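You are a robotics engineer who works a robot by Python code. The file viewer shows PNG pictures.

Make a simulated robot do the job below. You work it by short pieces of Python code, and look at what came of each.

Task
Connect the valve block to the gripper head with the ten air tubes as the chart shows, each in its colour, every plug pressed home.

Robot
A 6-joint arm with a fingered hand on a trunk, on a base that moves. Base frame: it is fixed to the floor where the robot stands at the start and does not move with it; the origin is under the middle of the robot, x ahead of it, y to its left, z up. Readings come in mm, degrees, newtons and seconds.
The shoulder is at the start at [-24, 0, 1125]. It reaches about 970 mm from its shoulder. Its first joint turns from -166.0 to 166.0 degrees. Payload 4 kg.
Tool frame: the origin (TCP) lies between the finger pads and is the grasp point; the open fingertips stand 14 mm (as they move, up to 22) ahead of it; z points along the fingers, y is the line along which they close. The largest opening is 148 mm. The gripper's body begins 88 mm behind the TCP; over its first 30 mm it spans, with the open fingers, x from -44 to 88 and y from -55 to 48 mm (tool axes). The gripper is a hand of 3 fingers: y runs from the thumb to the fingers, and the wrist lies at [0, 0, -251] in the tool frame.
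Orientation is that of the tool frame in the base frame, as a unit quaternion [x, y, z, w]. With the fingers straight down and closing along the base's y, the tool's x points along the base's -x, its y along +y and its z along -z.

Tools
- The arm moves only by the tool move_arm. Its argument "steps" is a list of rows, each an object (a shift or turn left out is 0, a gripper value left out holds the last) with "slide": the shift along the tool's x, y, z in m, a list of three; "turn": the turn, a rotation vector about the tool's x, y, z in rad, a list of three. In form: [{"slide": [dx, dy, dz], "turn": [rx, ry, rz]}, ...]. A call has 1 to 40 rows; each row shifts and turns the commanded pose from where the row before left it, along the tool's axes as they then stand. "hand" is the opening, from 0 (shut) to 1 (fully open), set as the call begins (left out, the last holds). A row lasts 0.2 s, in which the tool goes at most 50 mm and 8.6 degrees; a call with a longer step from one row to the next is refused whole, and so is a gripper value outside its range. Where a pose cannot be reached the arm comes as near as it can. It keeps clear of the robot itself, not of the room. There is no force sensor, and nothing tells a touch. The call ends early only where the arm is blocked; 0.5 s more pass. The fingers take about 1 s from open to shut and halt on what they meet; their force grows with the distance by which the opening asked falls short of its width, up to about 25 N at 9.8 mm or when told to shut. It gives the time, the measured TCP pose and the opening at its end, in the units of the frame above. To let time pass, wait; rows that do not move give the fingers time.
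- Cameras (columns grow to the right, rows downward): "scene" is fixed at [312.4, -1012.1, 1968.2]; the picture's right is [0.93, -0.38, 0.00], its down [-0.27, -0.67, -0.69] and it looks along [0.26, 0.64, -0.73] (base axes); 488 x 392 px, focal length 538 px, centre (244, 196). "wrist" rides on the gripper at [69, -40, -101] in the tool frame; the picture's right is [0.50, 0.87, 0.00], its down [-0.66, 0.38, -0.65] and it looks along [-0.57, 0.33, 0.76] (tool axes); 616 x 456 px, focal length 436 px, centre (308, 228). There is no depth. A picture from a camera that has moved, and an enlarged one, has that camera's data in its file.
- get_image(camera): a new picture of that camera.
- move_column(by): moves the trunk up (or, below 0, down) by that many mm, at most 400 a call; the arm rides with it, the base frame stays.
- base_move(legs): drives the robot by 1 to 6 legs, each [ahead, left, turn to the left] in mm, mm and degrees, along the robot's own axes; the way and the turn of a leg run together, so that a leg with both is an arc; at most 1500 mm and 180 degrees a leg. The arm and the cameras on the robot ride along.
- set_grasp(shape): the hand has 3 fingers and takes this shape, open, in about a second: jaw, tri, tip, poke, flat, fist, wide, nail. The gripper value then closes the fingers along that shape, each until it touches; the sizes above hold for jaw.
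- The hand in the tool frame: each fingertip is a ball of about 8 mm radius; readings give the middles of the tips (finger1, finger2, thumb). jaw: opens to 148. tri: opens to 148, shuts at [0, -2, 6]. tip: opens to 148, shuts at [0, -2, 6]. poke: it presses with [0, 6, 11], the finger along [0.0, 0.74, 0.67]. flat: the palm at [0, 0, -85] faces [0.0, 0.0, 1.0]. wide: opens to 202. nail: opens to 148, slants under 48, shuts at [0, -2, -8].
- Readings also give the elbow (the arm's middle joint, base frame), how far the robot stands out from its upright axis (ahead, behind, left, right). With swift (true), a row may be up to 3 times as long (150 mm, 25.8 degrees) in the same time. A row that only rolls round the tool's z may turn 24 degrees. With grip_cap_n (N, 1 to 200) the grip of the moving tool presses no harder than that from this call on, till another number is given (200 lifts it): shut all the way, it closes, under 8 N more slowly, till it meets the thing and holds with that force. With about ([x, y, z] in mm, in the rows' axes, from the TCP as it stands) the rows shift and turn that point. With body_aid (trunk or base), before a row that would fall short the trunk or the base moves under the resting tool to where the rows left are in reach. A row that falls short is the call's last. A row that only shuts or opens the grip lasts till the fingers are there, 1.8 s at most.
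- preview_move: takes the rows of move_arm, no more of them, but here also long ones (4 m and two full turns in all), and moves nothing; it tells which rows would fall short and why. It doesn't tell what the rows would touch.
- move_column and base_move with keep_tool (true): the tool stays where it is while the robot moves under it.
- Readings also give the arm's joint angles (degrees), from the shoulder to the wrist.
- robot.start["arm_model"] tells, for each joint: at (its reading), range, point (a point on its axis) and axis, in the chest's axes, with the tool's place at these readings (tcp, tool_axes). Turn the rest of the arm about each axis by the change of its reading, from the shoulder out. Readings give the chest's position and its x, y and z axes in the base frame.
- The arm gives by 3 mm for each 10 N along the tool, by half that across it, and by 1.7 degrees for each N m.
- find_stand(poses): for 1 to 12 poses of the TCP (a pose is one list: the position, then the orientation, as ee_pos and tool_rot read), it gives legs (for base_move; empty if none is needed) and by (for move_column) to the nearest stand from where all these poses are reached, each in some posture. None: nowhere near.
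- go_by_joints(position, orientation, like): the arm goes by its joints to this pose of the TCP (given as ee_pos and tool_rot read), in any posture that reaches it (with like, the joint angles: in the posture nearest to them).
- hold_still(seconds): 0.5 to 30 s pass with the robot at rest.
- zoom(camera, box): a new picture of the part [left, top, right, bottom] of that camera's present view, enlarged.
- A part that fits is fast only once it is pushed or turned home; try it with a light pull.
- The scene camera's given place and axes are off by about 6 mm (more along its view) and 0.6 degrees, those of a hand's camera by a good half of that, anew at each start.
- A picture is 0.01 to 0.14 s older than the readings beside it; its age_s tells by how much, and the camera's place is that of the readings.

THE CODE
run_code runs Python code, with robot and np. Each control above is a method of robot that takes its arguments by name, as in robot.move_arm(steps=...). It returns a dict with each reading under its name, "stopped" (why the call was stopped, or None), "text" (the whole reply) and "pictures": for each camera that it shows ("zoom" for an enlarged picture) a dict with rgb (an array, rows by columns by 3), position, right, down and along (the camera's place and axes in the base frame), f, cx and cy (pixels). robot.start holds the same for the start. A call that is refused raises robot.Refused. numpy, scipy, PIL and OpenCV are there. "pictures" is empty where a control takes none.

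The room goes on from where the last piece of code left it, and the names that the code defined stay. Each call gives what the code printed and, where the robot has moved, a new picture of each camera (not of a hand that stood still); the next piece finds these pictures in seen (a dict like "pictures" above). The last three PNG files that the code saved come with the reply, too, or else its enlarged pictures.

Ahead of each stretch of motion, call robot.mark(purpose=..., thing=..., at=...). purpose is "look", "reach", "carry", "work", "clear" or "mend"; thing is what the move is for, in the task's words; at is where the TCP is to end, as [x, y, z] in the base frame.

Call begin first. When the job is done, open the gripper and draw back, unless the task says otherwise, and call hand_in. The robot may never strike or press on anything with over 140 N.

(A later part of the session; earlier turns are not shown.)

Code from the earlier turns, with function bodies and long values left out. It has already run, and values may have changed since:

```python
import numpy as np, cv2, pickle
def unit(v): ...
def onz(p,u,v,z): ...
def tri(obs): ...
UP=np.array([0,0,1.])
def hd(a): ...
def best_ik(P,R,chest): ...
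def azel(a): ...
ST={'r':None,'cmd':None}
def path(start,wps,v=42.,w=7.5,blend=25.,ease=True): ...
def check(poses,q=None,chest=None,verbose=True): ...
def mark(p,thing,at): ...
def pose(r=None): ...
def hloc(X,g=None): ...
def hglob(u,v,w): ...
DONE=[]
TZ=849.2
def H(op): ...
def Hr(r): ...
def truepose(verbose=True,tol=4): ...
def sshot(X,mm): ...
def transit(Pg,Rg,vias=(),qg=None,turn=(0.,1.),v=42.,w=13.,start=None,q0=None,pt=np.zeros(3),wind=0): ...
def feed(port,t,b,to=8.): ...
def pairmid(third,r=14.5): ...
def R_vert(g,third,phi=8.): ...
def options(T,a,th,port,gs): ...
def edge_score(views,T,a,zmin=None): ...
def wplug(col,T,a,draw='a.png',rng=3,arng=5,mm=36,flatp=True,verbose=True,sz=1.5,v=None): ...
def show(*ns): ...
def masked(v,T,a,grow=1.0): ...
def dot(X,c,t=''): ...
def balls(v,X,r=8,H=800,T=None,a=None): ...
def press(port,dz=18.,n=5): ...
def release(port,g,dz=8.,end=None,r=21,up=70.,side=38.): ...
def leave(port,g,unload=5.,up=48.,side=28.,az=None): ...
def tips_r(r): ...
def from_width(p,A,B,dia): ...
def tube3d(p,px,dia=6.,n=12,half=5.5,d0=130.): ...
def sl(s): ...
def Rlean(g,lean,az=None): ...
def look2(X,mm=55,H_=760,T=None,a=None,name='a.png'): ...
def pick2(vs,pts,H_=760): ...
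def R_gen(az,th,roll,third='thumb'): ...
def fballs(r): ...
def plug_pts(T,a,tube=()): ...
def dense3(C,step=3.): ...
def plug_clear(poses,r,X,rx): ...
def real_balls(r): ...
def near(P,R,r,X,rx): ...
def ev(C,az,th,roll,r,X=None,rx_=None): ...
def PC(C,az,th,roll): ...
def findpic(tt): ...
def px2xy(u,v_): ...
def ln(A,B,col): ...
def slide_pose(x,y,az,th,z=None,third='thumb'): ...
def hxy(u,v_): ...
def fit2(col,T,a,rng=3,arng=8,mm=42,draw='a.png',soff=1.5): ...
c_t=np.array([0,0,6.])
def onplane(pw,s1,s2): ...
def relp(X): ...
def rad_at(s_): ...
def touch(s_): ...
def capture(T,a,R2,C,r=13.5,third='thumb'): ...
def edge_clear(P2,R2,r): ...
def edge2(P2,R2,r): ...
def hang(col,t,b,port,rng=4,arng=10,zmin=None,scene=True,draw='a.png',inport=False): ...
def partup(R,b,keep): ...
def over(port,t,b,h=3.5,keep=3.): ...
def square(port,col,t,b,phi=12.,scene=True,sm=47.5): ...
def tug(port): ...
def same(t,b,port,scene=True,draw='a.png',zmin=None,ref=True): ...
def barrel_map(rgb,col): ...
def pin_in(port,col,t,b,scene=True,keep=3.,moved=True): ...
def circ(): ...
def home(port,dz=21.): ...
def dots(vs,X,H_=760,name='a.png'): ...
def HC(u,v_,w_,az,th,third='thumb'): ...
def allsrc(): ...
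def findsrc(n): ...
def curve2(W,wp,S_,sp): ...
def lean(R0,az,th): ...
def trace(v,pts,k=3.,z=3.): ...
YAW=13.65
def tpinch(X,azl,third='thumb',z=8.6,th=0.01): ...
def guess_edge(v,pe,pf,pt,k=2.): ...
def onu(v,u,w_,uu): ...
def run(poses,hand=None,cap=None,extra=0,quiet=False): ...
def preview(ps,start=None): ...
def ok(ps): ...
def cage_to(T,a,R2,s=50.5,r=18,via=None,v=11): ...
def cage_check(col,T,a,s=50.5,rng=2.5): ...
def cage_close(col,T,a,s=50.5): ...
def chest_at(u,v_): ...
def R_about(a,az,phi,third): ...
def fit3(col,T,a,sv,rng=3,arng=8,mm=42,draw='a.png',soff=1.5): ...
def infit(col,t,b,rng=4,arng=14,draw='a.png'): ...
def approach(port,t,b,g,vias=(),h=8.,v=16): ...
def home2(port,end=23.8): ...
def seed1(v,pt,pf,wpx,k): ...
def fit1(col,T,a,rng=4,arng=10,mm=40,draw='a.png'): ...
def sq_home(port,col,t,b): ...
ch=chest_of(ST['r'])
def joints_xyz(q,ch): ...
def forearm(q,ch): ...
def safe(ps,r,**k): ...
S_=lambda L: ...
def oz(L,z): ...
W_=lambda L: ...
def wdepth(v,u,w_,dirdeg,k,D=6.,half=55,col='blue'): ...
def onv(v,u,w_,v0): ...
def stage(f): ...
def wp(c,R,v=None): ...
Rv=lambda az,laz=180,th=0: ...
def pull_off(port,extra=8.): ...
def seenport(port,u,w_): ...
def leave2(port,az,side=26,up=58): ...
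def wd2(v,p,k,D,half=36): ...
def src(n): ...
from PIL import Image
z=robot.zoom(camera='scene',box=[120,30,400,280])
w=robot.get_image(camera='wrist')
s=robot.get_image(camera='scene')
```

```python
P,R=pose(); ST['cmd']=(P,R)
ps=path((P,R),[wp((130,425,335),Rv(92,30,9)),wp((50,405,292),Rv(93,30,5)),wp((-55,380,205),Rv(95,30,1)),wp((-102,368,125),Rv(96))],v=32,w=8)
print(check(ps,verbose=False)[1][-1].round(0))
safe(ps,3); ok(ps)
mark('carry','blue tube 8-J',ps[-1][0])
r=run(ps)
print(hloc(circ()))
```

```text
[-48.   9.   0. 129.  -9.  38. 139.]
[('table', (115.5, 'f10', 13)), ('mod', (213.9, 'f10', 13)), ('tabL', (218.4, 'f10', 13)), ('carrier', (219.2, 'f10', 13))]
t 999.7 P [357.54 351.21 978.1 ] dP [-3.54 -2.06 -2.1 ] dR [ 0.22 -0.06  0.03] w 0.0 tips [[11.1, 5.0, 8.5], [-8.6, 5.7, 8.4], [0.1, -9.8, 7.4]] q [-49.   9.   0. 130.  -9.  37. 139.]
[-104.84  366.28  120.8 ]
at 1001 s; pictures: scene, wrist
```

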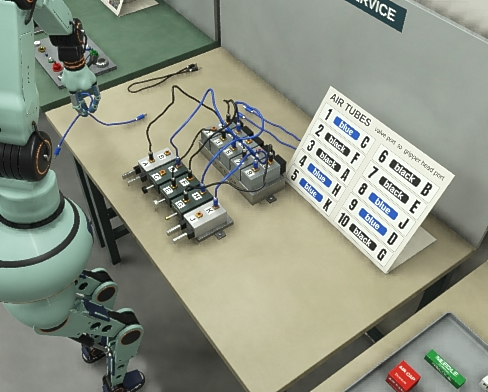

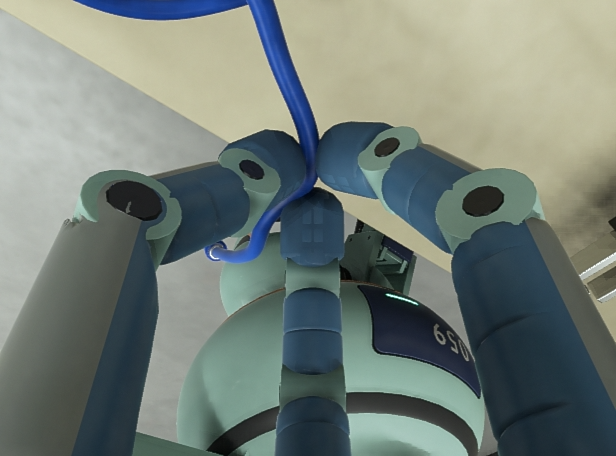

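```python
vs=look2(hglob(-150,370,60),mm=170)
Image.fromarray(sshot(hglob(0,400,40),200)['rgb']).resize((900,900*392//488)).save('b.png')
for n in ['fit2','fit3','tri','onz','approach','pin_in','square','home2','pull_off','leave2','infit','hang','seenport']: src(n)
```

```text
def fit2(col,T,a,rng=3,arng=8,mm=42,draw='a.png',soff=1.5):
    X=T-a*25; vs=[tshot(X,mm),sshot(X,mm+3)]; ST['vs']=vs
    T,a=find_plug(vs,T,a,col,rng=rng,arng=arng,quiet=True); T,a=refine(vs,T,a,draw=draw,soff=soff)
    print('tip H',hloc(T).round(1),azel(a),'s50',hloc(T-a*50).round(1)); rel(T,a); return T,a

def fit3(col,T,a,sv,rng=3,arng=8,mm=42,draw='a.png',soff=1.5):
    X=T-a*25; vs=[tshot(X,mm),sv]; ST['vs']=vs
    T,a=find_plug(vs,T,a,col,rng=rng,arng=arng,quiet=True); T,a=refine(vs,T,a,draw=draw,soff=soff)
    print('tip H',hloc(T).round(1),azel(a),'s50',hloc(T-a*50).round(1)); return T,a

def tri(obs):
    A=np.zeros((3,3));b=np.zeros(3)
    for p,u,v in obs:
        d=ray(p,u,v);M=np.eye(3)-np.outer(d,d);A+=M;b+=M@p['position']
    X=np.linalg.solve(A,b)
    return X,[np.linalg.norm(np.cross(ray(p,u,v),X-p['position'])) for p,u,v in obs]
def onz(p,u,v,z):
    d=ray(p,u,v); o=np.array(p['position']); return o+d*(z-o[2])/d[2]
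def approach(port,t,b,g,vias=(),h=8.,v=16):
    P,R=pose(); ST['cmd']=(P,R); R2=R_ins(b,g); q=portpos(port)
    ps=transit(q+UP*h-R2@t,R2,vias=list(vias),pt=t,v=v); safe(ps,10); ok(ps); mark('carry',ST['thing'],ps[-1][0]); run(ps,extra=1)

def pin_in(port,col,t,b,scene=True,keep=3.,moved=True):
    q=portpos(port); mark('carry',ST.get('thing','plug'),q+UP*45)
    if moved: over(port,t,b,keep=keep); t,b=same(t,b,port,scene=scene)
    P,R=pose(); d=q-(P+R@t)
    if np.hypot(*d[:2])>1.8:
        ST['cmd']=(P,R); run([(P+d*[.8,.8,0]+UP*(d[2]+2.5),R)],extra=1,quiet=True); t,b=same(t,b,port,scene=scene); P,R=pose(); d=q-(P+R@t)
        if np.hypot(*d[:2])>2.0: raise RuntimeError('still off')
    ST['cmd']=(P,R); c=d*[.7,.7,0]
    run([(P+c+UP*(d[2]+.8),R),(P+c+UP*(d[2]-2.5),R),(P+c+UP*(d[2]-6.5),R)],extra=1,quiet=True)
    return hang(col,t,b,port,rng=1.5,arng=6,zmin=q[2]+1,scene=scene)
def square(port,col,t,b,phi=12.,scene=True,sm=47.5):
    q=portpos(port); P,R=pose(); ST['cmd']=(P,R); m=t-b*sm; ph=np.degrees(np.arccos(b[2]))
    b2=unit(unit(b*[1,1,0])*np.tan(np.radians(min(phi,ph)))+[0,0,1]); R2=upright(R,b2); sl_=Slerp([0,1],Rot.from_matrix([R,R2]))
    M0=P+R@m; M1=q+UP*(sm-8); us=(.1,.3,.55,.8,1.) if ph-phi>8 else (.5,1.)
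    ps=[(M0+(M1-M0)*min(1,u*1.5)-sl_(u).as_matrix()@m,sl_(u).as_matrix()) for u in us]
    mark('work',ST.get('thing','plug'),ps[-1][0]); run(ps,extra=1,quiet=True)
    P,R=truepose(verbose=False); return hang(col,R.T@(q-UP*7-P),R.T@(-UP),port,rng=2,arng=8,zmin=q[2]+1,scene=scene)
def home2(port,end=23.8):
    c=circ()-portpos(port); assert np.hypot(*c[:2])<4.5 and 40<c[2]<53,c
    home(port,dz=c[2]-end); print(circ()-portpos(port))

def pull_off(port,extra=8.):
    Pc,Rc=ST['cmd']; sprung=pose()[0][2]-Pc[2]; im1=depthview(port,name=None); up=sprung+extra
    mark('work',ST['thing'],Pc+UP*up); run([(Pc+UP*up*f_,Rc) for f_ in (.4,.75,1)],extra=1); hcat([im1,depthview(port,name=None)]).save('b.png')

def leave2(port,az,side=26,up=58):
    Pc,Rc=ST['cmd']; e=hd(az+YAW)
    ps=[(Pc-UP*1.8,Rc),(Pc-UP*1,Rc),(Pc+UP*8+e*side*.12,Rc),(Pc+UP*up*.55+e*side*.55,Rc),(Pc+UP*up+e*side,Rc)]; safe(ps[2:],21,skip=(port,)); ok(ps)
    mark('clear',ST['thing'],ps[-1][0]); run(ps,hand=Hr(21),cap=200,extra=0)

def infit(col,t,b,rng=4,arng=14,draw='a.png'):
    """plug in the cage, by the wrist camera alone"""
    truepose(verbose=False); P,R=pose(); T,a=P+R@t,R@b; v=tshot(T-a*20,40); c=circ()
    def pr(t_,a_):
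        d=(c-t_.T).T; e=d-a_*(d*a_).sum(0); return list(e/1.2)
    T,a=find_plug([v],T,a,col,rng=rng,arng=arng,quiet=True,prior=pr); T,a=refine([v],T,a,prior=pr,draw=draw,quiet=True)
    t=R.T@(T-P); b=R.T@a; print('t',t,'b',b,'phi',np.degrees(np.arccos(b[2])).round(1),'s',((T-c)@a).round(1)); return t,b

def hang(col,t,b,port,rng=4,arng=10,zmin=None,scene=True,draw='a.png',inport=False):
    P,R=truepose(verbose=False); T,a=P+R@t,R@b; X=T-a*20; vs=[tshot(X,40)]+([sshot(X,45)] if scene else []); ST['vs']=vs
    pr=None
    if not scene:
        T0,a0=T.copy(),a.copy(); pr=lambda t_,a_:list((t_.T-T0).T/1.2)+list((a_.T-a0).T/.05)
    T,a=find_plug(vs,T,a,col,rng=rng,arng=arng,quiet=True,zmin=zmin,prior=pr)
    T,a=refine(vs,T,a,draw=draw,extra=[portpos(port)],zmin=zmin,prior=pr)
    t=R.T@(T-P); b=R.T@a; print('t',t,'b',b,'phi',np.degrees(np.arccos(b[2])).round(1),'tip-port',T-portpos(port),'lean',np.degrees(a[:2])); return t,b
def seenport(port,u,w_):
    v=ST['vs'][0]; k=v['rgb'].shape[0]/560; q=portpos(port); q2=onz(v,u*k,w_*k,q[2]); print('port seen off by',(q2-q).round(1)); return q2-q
at 1001 s; pictures: a.png, b.png
```

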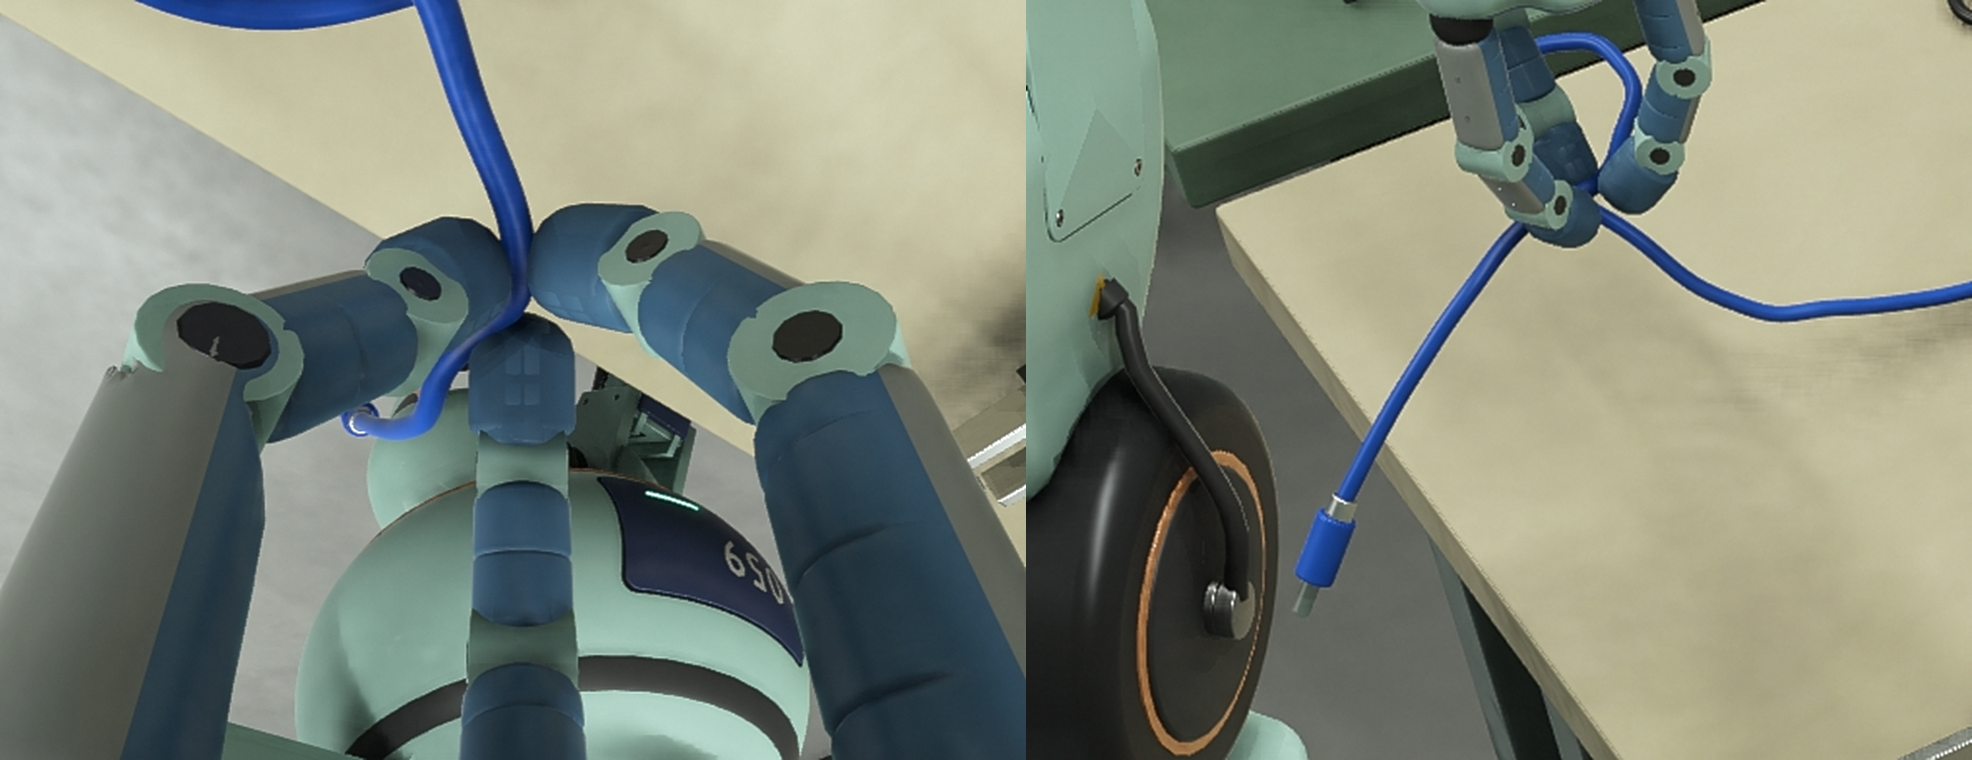

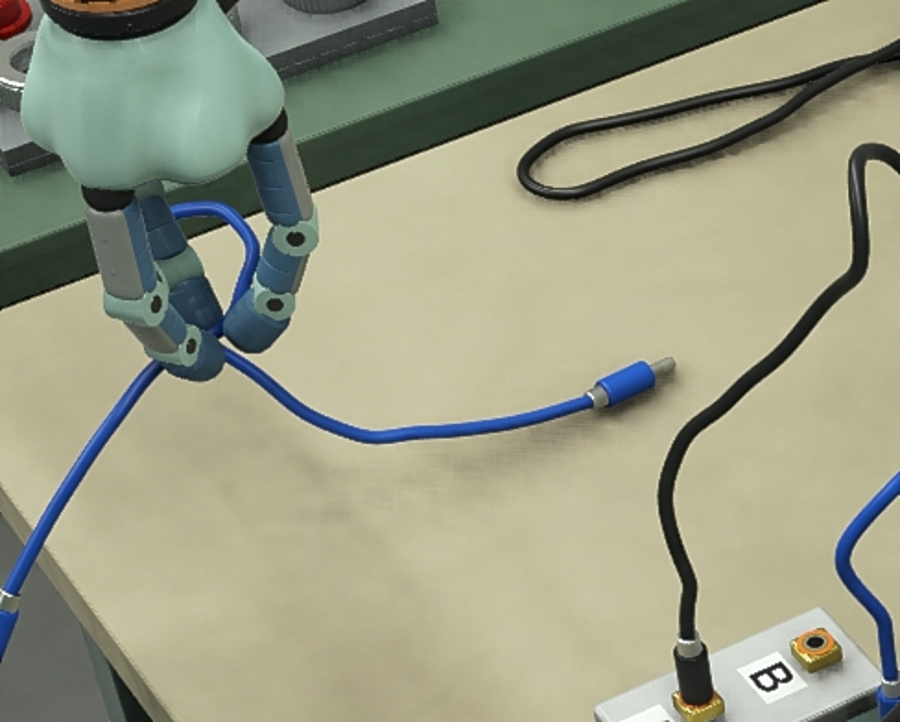

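```python
X=pick2(vs,[((358,420),(1342,505))]); print(hloc(X[0]))
P,R=pose(); ST['cmd']=(P,R)
ps=path((P,R),[wp((-125,364,240),Rv(118,180,3)),wp((-160,360,335),Rv(140,180,8)),wp((-200,360,360),Rv(152,180,10))],v=30,w=8)
Q=check(ps,verbose=False)[1]; print(np.round(Q[-1]),len(ps))
ps2=path(ps[-1],[wp((-195,365,200),Rv(175,180,4)),wp((-90,365,175),Rv(195)),wp((-10,355,135),Rv(210)),wp((50,345,80),Rv(220)),wp((70,340,38),Rv(220))],v=30,w=8)
Q=check(ps+ps2,verbose=False)[1]; print(np.round(Q[::3]))
safe(ps+ps2,3); ok(ps+ps2)
mark('mend','blue tube 8-J',ps[-1][0])
r=run(ps)
print(hloc(circ()))
```

```text
[253.38 311.96 898.9 ] [0.5 0.5]
[-216.41  353.27   49.7 ]
[-59. -13.   0. 112.   2.  82.  86.] 11
[[-49.   9.   0. 130.  -9.  37. 139.]
 [-50.   1.   0. 127.  -6.  49. 125.]
 [-52.  -6.   0. 120.  -3.  64. 108.]
 [-55. -11.   0. 113.   1.  79.  92.]
 [-59. -13.   0. 114.   2.  80.  85.]
 [-60. -10.   0. 125.  -1.  64.  74.]
 [-57.  -3.   0. 131.  -5.  50.  60.]
 [-47.   4.   0. 125.  -7.  46.  35.]
 [-38.  14.   0. 117.  -7.  43.  12.]
 [-31.  26.   0. 110.  -6.  38.  -4.]]
[('table', (28.5, 'f10', 28)), ('tabL', (139.1, 'th2', 28)), ('mod', (150.5, 'th2', 28)), ('plate', (153.5, 'th2', 28))]
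t 1003.6 P [ 273.23  325.34 1214.52] dP [ 4.48  2.72 -0.58] dR [0.01 0.11 0.04] w 0.0 tips [[10.0, 5.7, 7.6], [-8.6, 6.9, 7.3], [0.1, -9.8, 7.4]] q [-58. -12.   0. 112.   2.  82.  86.]
[-194.25  361.52  357.83]
at 1005 s; pictures: scene, wrist
```

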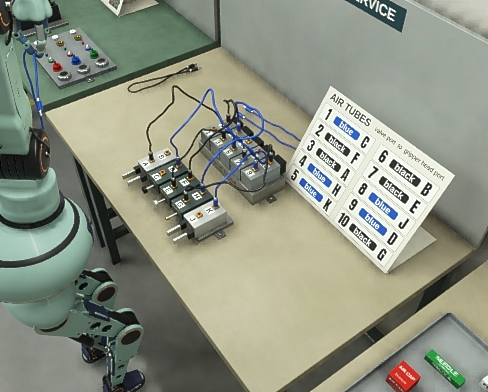

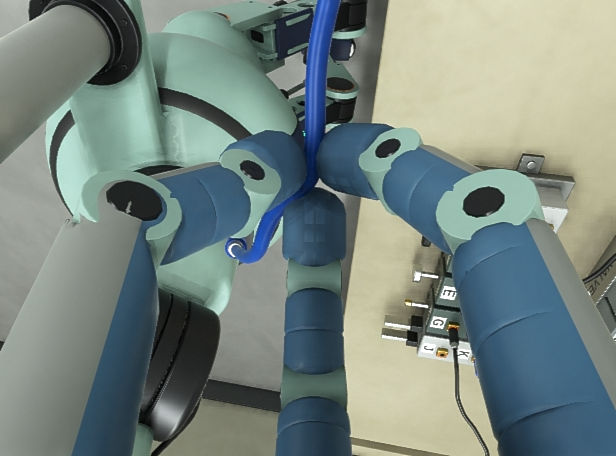

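```python
robot.hold_still(seconds=0.5)
v1=sshot(hglob(-190,380,190),260); Image.fromarray(v1['rgb']).resize((1000,1000*v1['rgb'].shape[0]//v1['rgb'].shape[1])).save('a.png')
w=robot.get_image(camera='wrist'); Image.fromarray(w['pictures']['wrist']['rgb']).save('b.png')
print(v1['rgb'].shape)
```

```text
(392, 488, 3)
at 1008 s; pictures: scene, wrist, a.png, b.png
```

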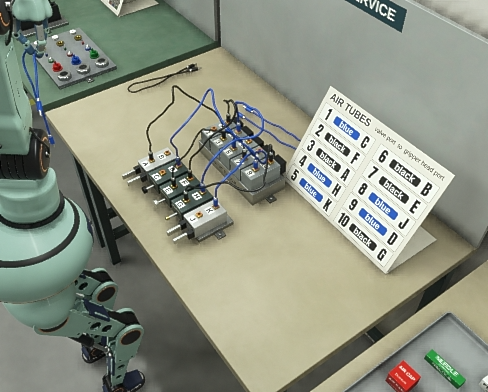

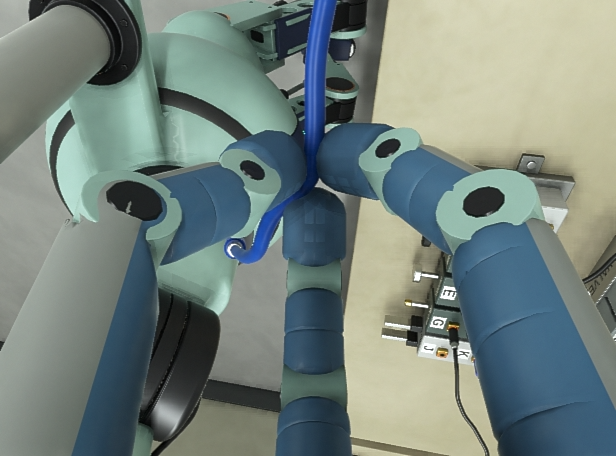

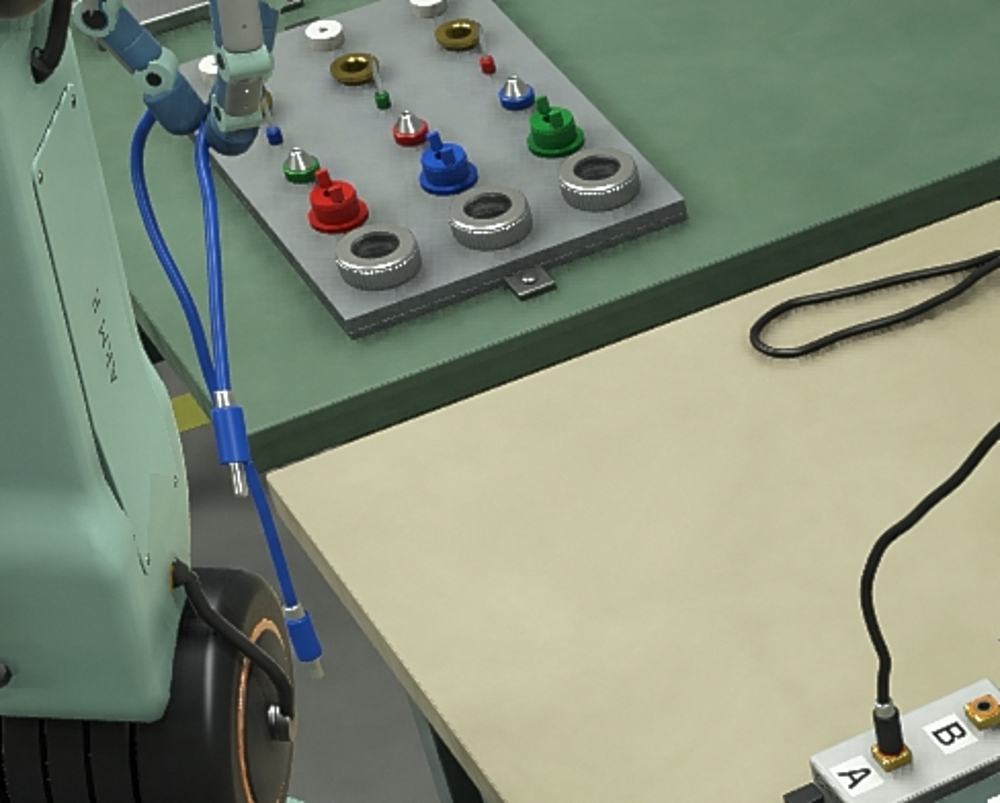

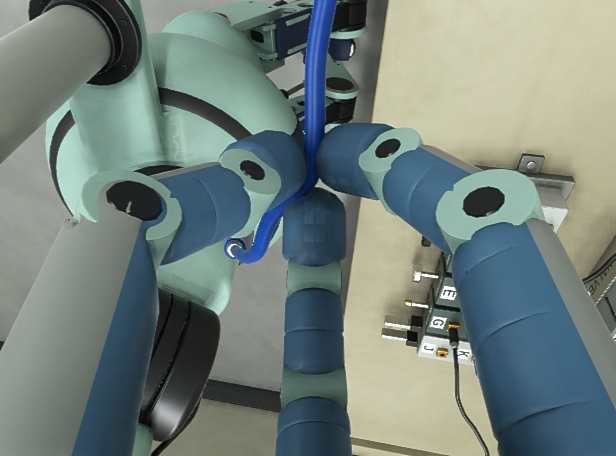

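```python
truepose(verbose=False); wv=ST['cam']; k=488/1000
X,e=tri([(wv,345,47),(v1,295*k,610*k)]); print(hloc(X),e)
X,e=tri([(wv,234,247),(v1,222*k,398*k)]); print(hloc(X),e)
for zt in (0,20,40,60): print(zt,hloc(onz(v1,318*k,675*k,TZ+zt)))
print(hloc(circ()))
```

```text
[-221.52  325.73  116.94] [np.float64(14.917876343652113), np.float64(14.917876343652093)]
[-248.42  261.07  289.92] [np.float64(0.4079946635223298), np.float64(0.40799466352233626)]
0 [-219.05  420.      0.  ]
20 [-223.51  395.59   20.  ]
40 [-227.97  371.19   40.  ]
60 [-232.44  346.79   60.  ]
[-194.19  361.38  357.74]
at 1008 s; pictures: none, as the robot has not moved
```

```python
P,R=pose(); ST['cmd']=(P,R)
ps=path((P,R),[wp((-185,365,205),Rv(175,180,4)),wp((-90,365,175),Rv(195)),wp((-10,358,132),Rv(210)),wp((35,352,70),Rv(218)),wp((45,350,40),Rv(220))],v=30,w=8)
safe(ps,3); ok(ps)
mark('carry','blue tube 8-J',ps[-1][0])
r=run(ps)
print(hloc(circ()))
vs=look2(hglob(-60,350,0),mm=260,H_=700)
```

```text
[('table', (30.5, 'f10', 16)), ('tabL', (145.9, 'th2', 16)), ('mod', (160.7, 'th2', 16)), ('plate', (163.4, 'th2', 16))]
t 1011.4 P [507.84 370.96 898.14] dP [-0.33  0.48  2.94] dR [-0.24 -0.15 -0.11] w 0.0 tips [[10.0, 5.7, 7.6], [-8.9, 6.5, 7.8], [0.1, -9.8, 7.4]] q [-33.  29.   0. 111.  -7.  35.  -2.]
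[ 45.26 351.36  41.33]
at 1012 s; pictures: scene, wrist, a.png
```

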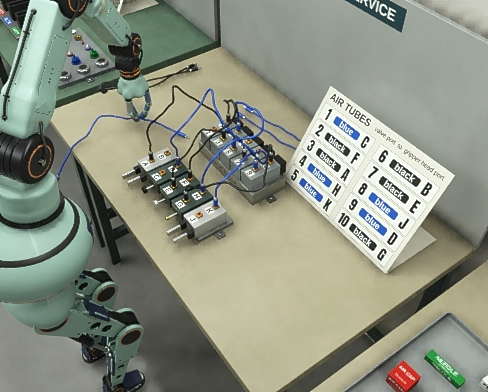

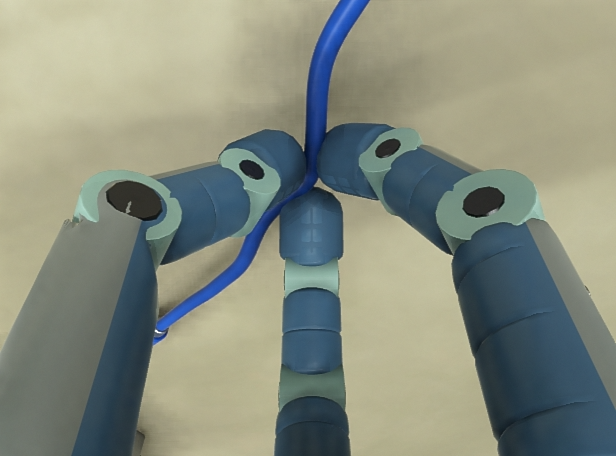

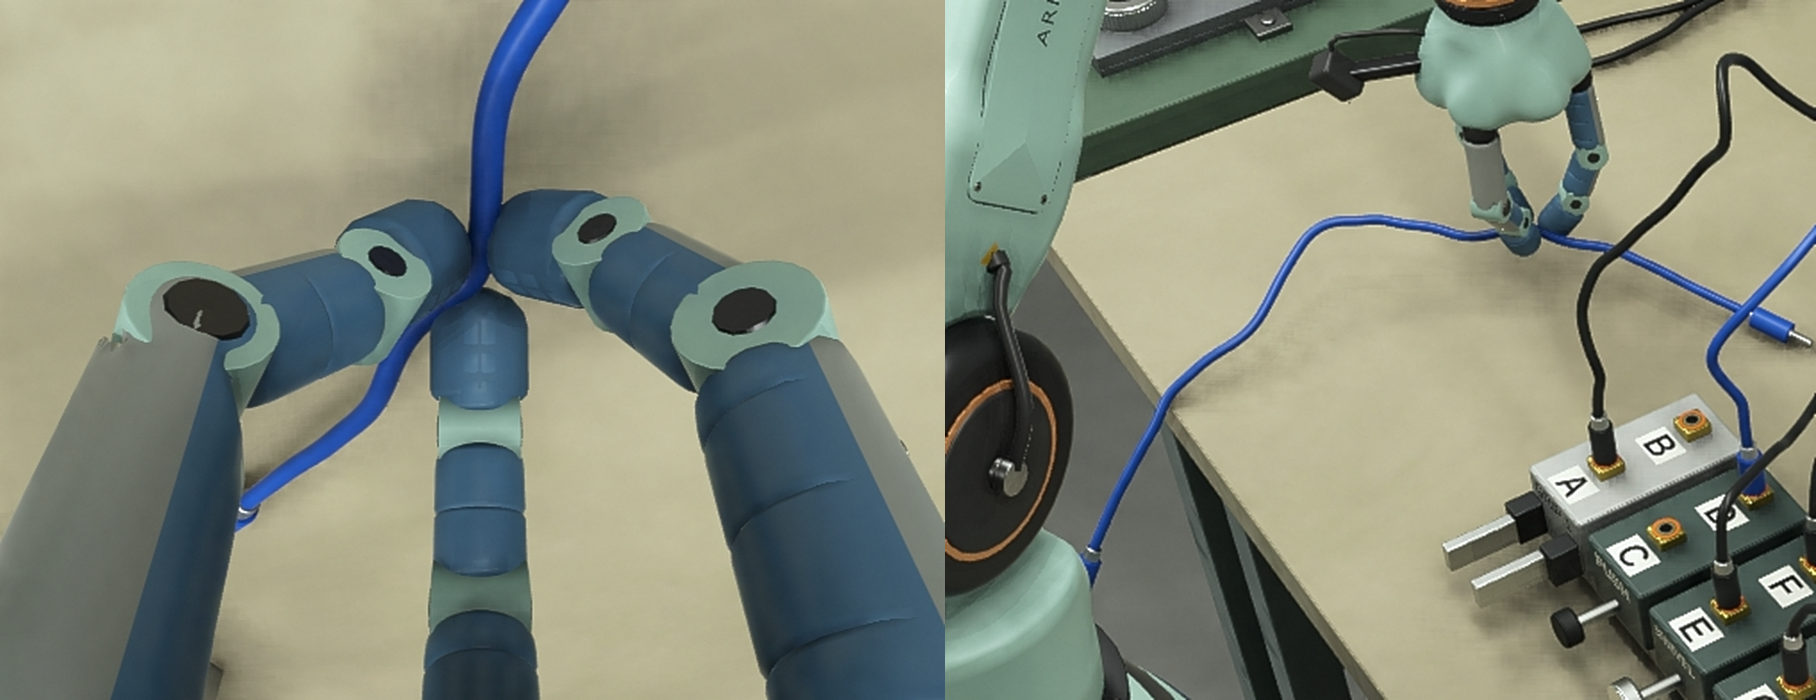

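```python
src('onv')
k1=vs[1]['rgb'].shape[0]/700; w0=int(vs[0]['rgb'].shape[1]/(vs[0]['rgb'].shape[0]/700)); print(w0)
S2=lambda u,v:((u-w0)*k1,v*k1)
for (u,v,z) in [(1168,402,3),(1250,330,8),(1320,226,20),(1400,220,25),(1755,320,6),(1810,343,5)]:
    print((u,v),hloc(onz(vs[1],*S2(u,v),TZ+z)).round(0))
for vv in (340,360,375,390,410): print(vv,hloc(onv(vs[1],*S2(1092,552),vv)).round(0))
```

```text
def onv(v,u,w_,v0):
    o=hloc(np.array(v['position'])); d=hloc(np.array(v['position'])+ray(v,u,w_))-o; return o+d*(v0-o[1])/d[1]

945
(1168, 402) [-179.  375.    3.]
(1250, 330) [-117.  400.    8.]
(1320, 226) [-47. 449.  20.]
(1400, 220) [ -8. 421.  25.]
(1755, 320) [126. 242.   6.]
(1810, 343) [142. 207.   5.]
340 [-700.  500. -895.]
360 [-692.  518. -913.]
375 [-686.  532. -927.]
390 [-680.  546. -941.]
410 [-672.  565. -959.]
at 1012 s; pictures: none, as the robot has not moved
```

```python
for vv in (330,340,350,360,375,390): 
    X=onv(vs[1],*S2(1092,552),vv); print(vv,X.round(0),np.linalg.norm(X-[-179,375,3]).round(0))
v1=sshot(hglob(-190,370,-10),110); Image.fromarray(v1['rgb']).resize((976,784)).save('a.png')
```

```text
330 [-253.  330.  -37.] 95.0
340 [-251.  340.  -46.] 94.0
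350 [-249.  350.  -55.] 95.0
360 [-248.  360.  -64.] 97.0
375 [-245.  375.  -78.] 104.0
390 [-243.  390.  -91.] 115.0
at 1012 s; pictures: a.png
```

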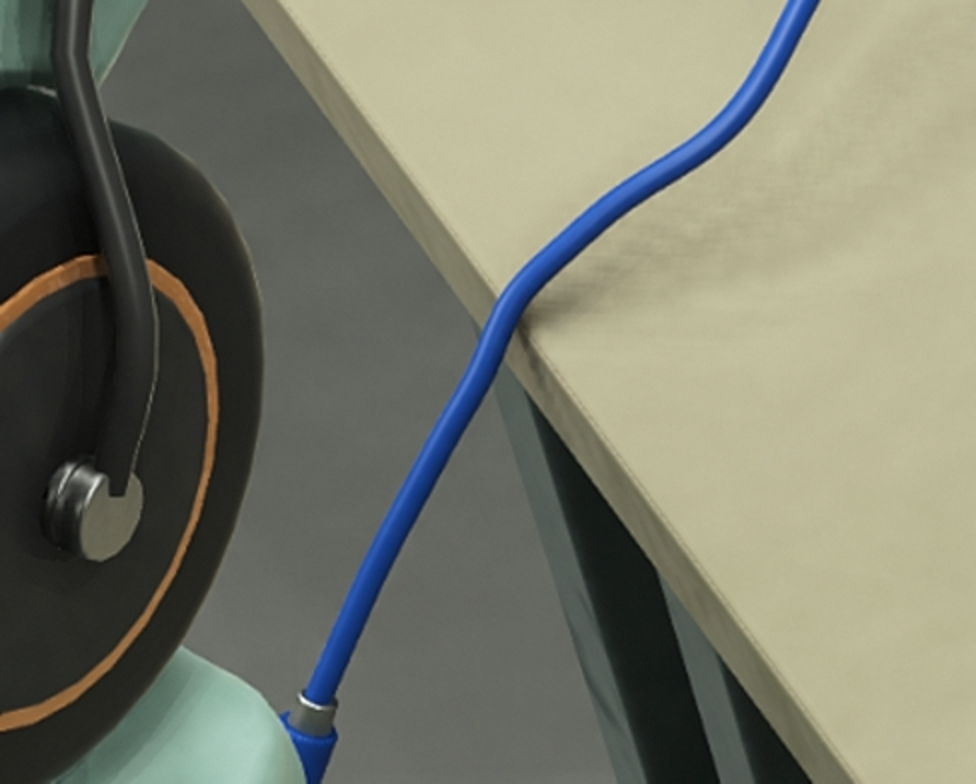

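```python
P,R=pose(); ST['cmd']=(P,R)
ps=path((P,R),[wp((78,333,24),Rv(221)),wp((94,324,12.5),Rv(222))],v=16,w=8)
print([hloc(p+R_@c_t).round(0) for p,R_ in ps])
ok(ps)
mark('carry','blue tube 8-J',ps[-1][0])
r=run(ps)
print(hloc(circ()))
v1=sshot(hglob(-30,350,0),240); Image.fromarray(v1['rgb']).resize((976,784)).save('a.png')
v2=sshot(hglob(-200,370,-10),80); Image.fromarray(v2['rgb']).resize((976,784)).save('b.png')
```

```text
[array([ 49., 348.,  41.]), array([ 59., 343.,  35.]), array([ 70., 337.,  29.]), array([ 81., 331.,  22.]), array([ 90., 326.,  15.]), array([ 94., 324.,  12.])]
t 1013.4 P [562.54 358.61 864.59] dP [ 0.61  1.82 -3.11] dR [ 0.3   0.05 -0.25] w 0.0 tips [[10.0, 5.7, 7.6], [-8.9, 6.5, 7.8], [0.1, -9.8, 7.4]] q [-27.  35.   0. 104.  -6.  34. -11.]
[ 95.46 326.54   7.79]
at 1014 s; pictures: scene, wrist, a.png, b.png
```

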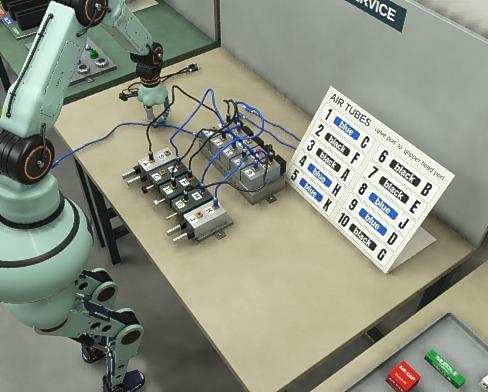

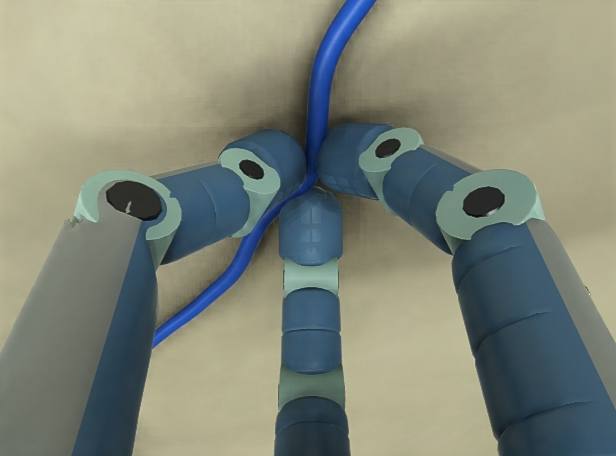

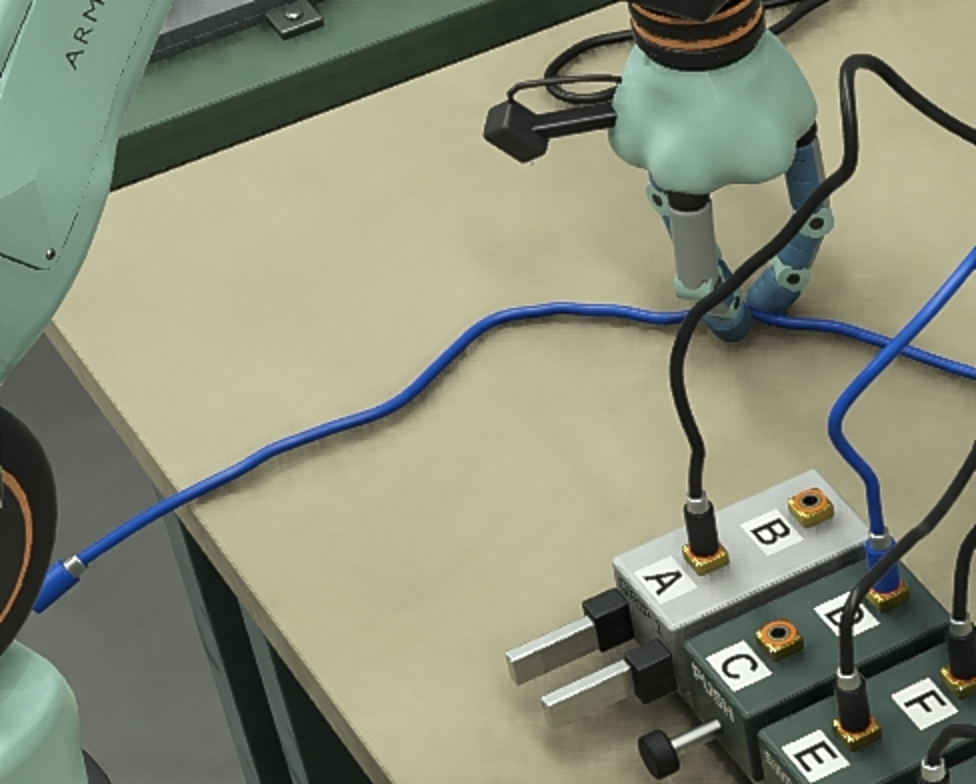

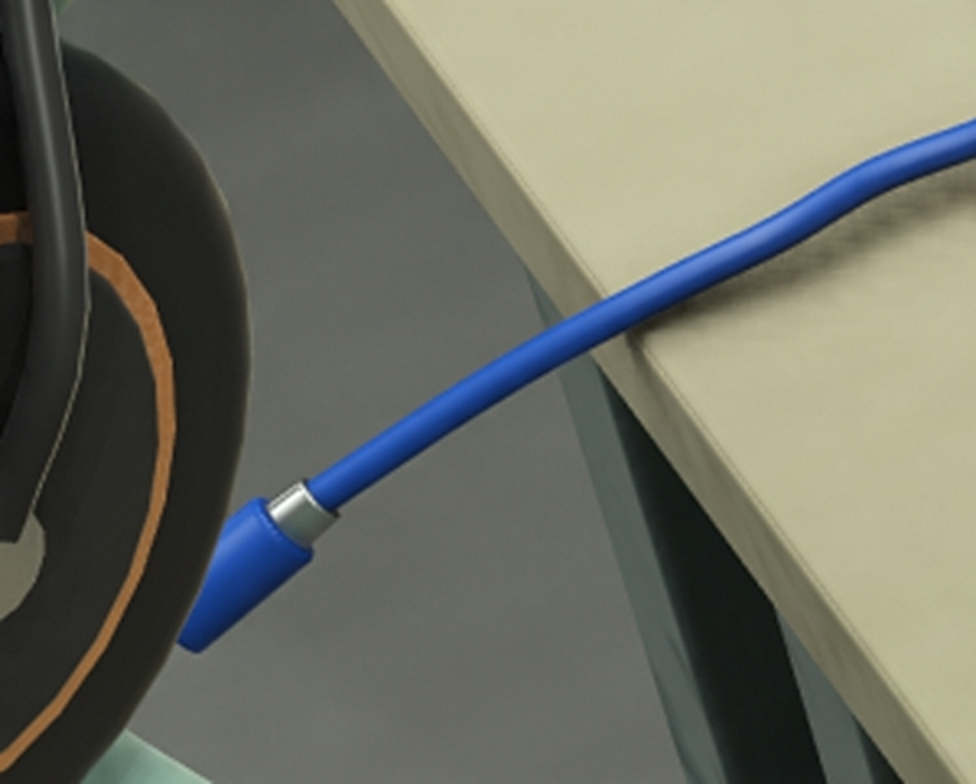

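```python
X0=hloc(onz(v2,622/2,312/2,TZ+3)); print(X0)
for vv in (355,365,372,380): 
    X=onv(v2,322/2,497/2,vv); X2=onv(v2,175/2,625/2,vv); print(vv,X.round(0),np.linalg.norm(X-X0).round(0),X2.round(0))
import inspect
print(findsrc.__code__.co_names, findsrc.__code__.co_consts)
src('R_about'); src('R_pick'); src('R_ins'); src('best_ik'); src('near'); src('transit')
```

```text
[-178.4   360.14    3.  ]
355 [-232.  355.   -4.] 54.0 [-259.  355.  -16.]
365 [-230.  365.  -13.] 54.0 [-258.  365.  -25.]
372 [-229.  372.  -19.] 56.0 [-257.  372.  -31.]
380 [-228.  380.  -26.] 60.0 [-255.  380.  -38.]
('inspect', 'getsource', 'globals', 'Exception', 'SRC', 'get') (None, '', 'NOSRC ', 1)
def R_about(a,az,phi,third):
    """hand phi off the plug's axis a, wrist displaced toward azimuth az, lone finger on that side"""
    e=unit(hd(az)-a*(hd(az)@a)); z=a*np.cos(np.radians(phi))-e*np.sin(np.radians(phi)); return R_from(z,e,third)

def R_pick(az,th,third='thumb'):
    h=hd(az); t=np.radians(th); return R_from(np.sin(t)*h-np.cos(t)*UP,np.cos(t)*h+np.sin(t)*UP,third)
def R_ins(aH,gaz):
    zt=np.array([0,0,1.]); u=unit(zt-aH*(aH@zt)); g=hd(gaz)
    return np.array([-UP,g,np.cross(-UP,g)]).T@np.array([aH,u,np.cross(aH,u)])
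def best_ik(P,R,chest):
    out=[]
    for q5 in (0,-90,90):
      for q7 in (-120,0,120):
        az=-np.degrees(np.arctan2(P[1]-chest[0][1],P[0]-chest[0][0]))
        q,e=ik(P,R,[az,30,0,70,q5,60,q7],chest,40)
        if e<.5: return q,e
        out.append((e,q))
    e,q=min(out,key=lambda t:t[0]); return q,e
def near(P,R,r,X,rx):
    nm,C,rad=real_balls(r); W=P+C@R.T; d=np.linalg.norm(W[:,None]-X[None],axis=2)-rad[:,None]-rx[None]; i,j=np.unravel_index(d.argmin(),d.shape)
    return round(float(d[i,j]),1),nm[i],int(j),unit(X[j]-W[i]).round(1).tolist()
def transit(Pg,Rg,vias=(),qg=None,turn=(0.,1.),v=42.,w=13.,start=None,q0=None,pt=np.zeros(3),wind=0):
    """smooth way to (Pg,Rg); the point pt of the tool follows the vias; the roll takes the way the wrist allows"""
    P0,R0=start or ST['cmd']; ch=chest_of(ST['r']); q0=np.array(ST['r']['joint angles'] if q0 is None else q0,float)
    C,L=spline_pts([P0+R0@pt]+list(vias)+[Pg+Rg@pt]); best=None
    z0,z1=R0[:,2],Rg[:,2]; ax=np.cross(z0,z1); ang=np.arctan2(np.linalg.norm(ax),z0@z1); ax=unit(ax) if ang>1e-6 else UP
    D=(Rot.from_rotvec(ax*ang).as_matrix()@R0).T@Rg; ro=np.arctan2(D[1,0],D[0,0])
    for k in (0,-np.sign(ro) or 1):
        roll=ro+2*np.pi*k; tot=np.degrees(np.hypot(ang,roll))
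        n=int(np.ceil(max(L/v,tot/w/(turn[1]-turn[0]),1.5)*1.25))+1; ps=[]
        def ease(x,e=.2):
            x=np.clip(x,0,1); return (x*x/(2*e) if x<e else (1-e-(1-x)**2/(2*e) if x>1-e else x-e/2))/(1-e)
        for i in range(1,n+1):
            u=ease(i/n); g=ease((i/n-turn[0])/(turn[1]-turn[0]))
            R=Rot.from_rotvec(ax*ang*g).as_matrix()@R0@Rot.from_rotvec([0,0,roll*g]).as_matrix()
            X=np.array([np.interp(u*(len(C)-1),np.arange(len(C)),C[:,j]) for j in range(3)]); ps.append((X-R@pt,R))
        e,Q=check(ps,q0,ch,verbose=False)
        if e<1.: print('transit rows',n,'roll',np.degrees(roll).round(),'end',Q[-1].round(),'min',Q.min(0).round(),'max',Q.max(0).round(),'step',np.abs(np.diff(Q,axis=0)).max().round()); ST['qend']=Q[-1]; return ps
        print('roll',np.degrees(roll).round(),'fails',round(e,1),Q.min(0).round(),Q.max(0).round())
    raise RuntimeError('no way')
at 1014 s; pictures: none, as the robot has not moved
```

```python
F_=onv(v2,322/2,497/2,365); a=unit(hglob(*onv(v2,175/2,625/2,365))-hglob(*F_)); T=hglob(*F_)+a*45; print(hloc(T),azel(a))
for push in (0,5,10):
  for az in (170,180,190):
    R2=R_about(a,az+YAW,35.5,'thumb'); C=T-a*49.5+hd(180+YAW)*push; P2=C-R2@c_t
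    q,e=best_ik(P2,R2,ch); print(push,az,edge2(P2,R2,18),q.round(),round(e,1),round(forearm(q,ch)))
```

```text
[-271.22  365.    -31.27] (-166.3, -24.5)
0 170 [-9.1 18.3] [-50.  39.   0. 121.  13.  47.  55.] 0.0 201
0 180 [5.7 5.7] [-45.  34.   0. 130.  28.  35.  19.] 0.0 212
0 190 [18.3 -9.1] [-37.  34.   0. 136.  51.  33. -28.] 0.0 201
5 170 [-7.  22.1] [-51.  38.   0. 122.  13.  47.  55.] 0.0 201
5 180 [9. 9.] [-46.  34.   0. 131.  28.  35.  19.] 0.0 212
5 190 [22.1 -7. ] [-38.  34.   0. 137.  52.  33. -29.] 0.0 201
10 170 [-2.8 25.9] [-51.  38.   0. 123.  14.  46.  55.] 0.0 201
10 180 [12.3 12.3] [-46.  34.   0. 132.  29.  34.  19.] 0.0 212
10 190 [25.9 -2.8] [-38.  33.   0. 138.  53.  32. -30.] 0.0 201
at 1014 s; pictures: none, as the robot has not moved
```

```python
P,R=ST['cmd']
ps=[(P+UP*1.5,R),(P+UP*2.5,R),(P+UP*4,R),(P+UP*16,R),(P+UP*40+hd(170+YAW)*8,R),(P+UP*62+hd(170+YAW)*28,R)]
ok(ps); mark('clear','blue tube 8-J',ps[-1][0])
r=run(ps,hand=Hr(24),cap=200)
v1=sshot(hglob(-30,350,0),260); Image.fromarray(v1['rgb']).resize((976,784)).save('a.png')
v2=sshot(hglob(-200,370,-10),80); Image.fromarray(v2['rgb']).resize((976,784)).save('b.png')
```

```text
t 1015.2 P [533.1  356.24 929.16] dP [-0.89  1.24 -0.54] dR [ 0.28 -0.07  0.24] w 32.2 tips [[20.6, 12.2, 6.1], [-20.6, 12.0, 6.5], [0.0, -24.2, 5.7]] q [-29.  25.   0. 109.  -6.  39.  -9.]
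at 1015 s; pictures: scene, wrist, a.png, b.png
```

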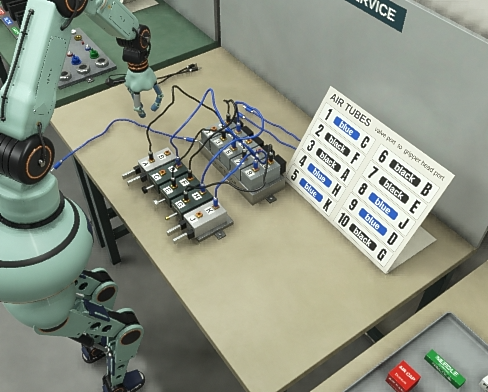

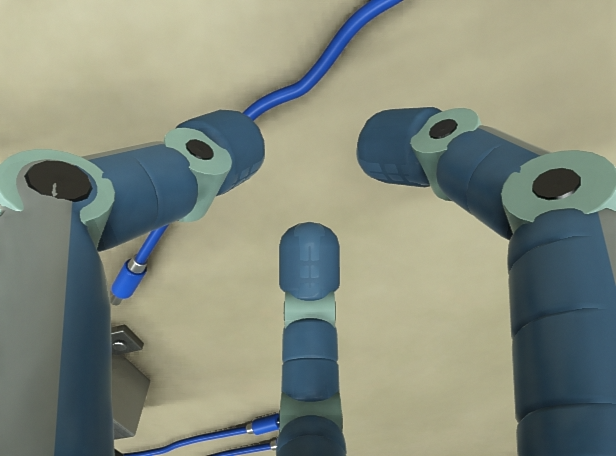

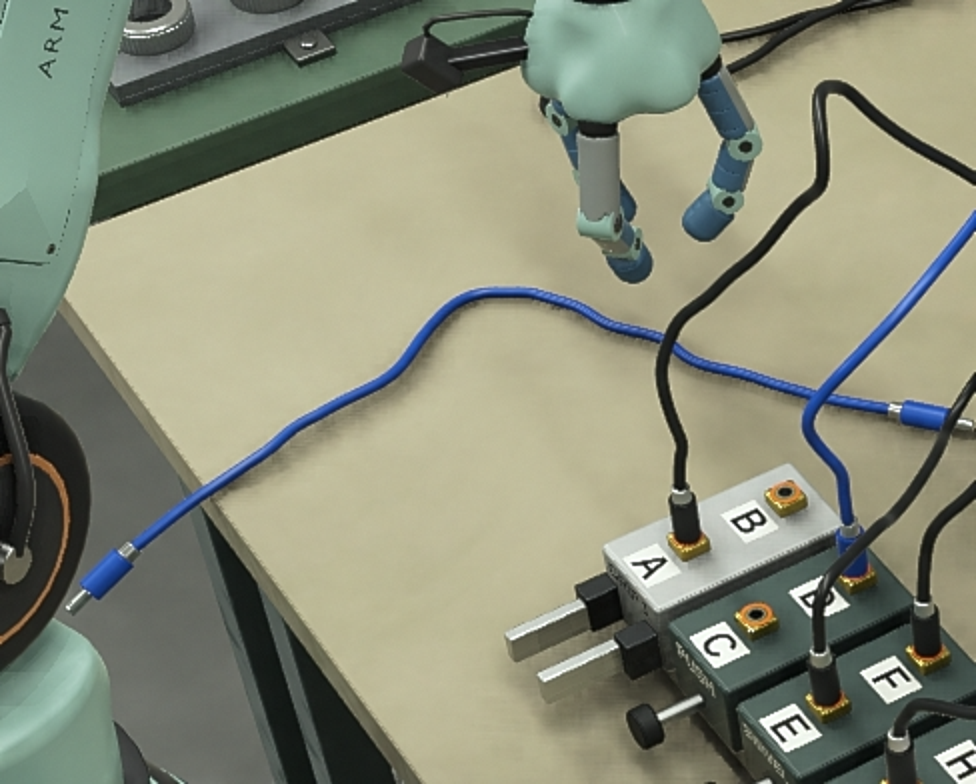

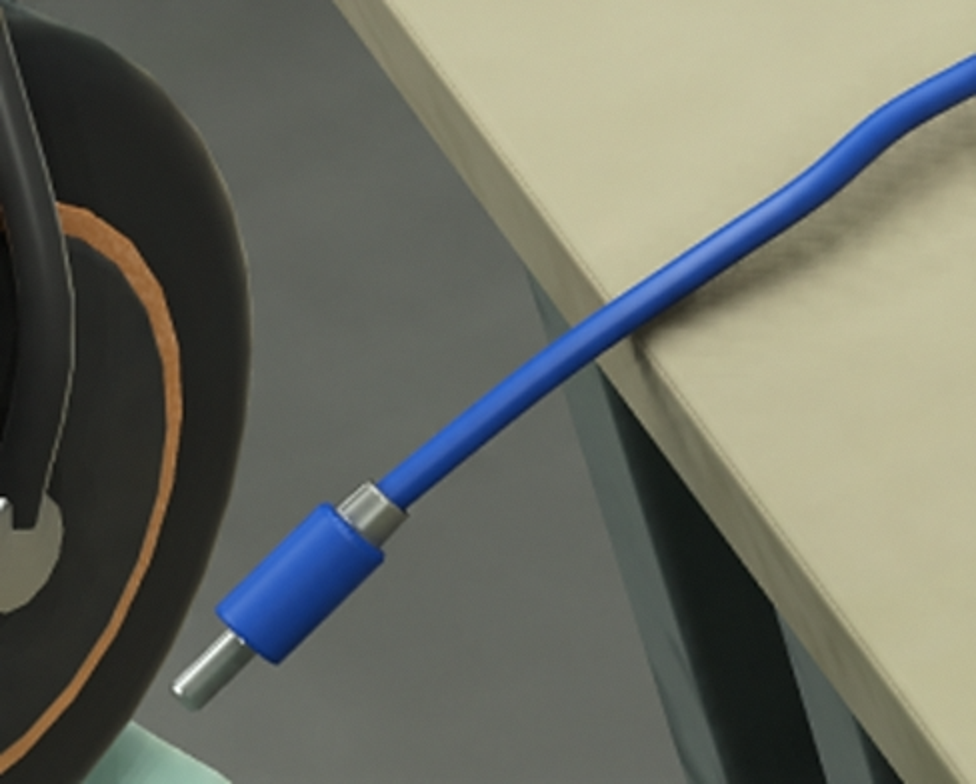

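```python
X0=hloc(onz(v2,625/2,310/2,TZ+3)); print(X0)
for vv,vt in ((358,358),(354,350),(350,342)):
    F_=onv(v2,392/2,497/2,vv); T_=onv(v2,185/2,697/2,vt); a=unit(hglob(*T_)-hglob(*F_)); T=hglob(*F_)+a*45
    print(F_.round(0),T_.round(0),'len',np.linalg.norm(T_-F_).round(1),azel(a),'over',np.linalg.norm(F_-X0).round(0))
    for push in (0,12):
      out=[]
      for phi in (35.5,40):
        best=max(((edge2(T-a*49.5+hd(180+YAW)*push-R_about(a,az+YAW,phi,'thumb')@c_t,R_about(a,az+YAW,phi,'thumb'),18).min(),az) for az in range(170,205,1)))
        out.append(best)
      print('  ',push,out)
```

```text
[-177.83  360.3     3.  ]
[-221.  358.  -12.] [-261.  358.  -33.] len 45.2 (-166.3, -28.3) over 46.0
   0 [(np.float64(3.1), 180), (np.float64(5.6), 180)]
   12 [(np.float64(11.5), 180), (np.float64(14.8), 180)]
[-222.  354.   -9.] [-263.  350.  -26.] len 44.3 (-160.7, -23.8) over 46.0
   0 [(np.float64(2.9), 184), (np.float64(5.7), 184)]
   12 [(np.float64(10.6), 184), (np.float64(14.1), 184)]
[-223.  350.   -5.] [-264.  342.  -19.] len 44.0 (-155.3, -18.9) over 47.0
   0 [(np.float64(3.2), 189), (np.float64(5.3), 189)]
   12 [(np.float64(10.1), 189), (np.float64(13.0), 189)]
at 1015 s; pictures: none, as the robot has not moved
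```

```python
F_=onv(v2,392/2,497/2,356); T_=onv(v2,185/2,697/2,354); a=unit(hglob(*T_)-hglob(*F_)); T=hglob(*F_)+a*45; SV=v2
R2=R_about(a,182+YAW,38,'thumb'); C=T-a*49.5
P,R=pose(); ST['cmd']=(P,R)
ps=transit(C+UP*33-a*4-R2@c_t,R2,vias=[hglob(-60,342,85),hglob(-175,353,62)],pt=c_t,v=38,w=9)
safe(ps,18); ok(ps); mark('reach','blue tube 8-J',C-R2@c_t)
r=run(ps,hand=Hr(18),extra=1)
truepose(verbose=False); T,a=fit3('blue',T,a,SV,rng=5,arng=10)
```

```text
transit rows 11 roll 41.0 end [-46.  27.   0. 132.  19.  38.  28.] min [-46.  19.   0. 109.  -6.  38.  -9.] max [-29.  27.   0. 132.  19.  43.  28.] step 5.0
[('table', (24.8, 'f20', 9)), ('tabL', (137.9, 'th0', 0)), ('mod', (145.0, 'th2', 0)), ('plate', (152.7, 'th0', 0))]
t 1018.1 P [259.03 315.64 879.6 ] dP [ 1.75 -0.73 -1.45] dR [-0.37  0.07 -0.06] w 20.3 tips [[14.3, 8.9, 5.9], [-15.0, 8.7, 6.3], [0.1, -18.0, 5.8]] q [-46.  27.   0. 131.  18.  39.  29.]
refined [209.46 298.83 820.46] (-159.5, -26.6) n 244 inl 180 med 0.087 off [-0.09  1.23] sd [0.06 0.17 0.32]
tip H [-262.2  350.9  -28.7] (-159.5, -26.6) s50 [-217.8  356.2   -6.4]
at 1018 s; pictures: scene, wrist, a.png
```

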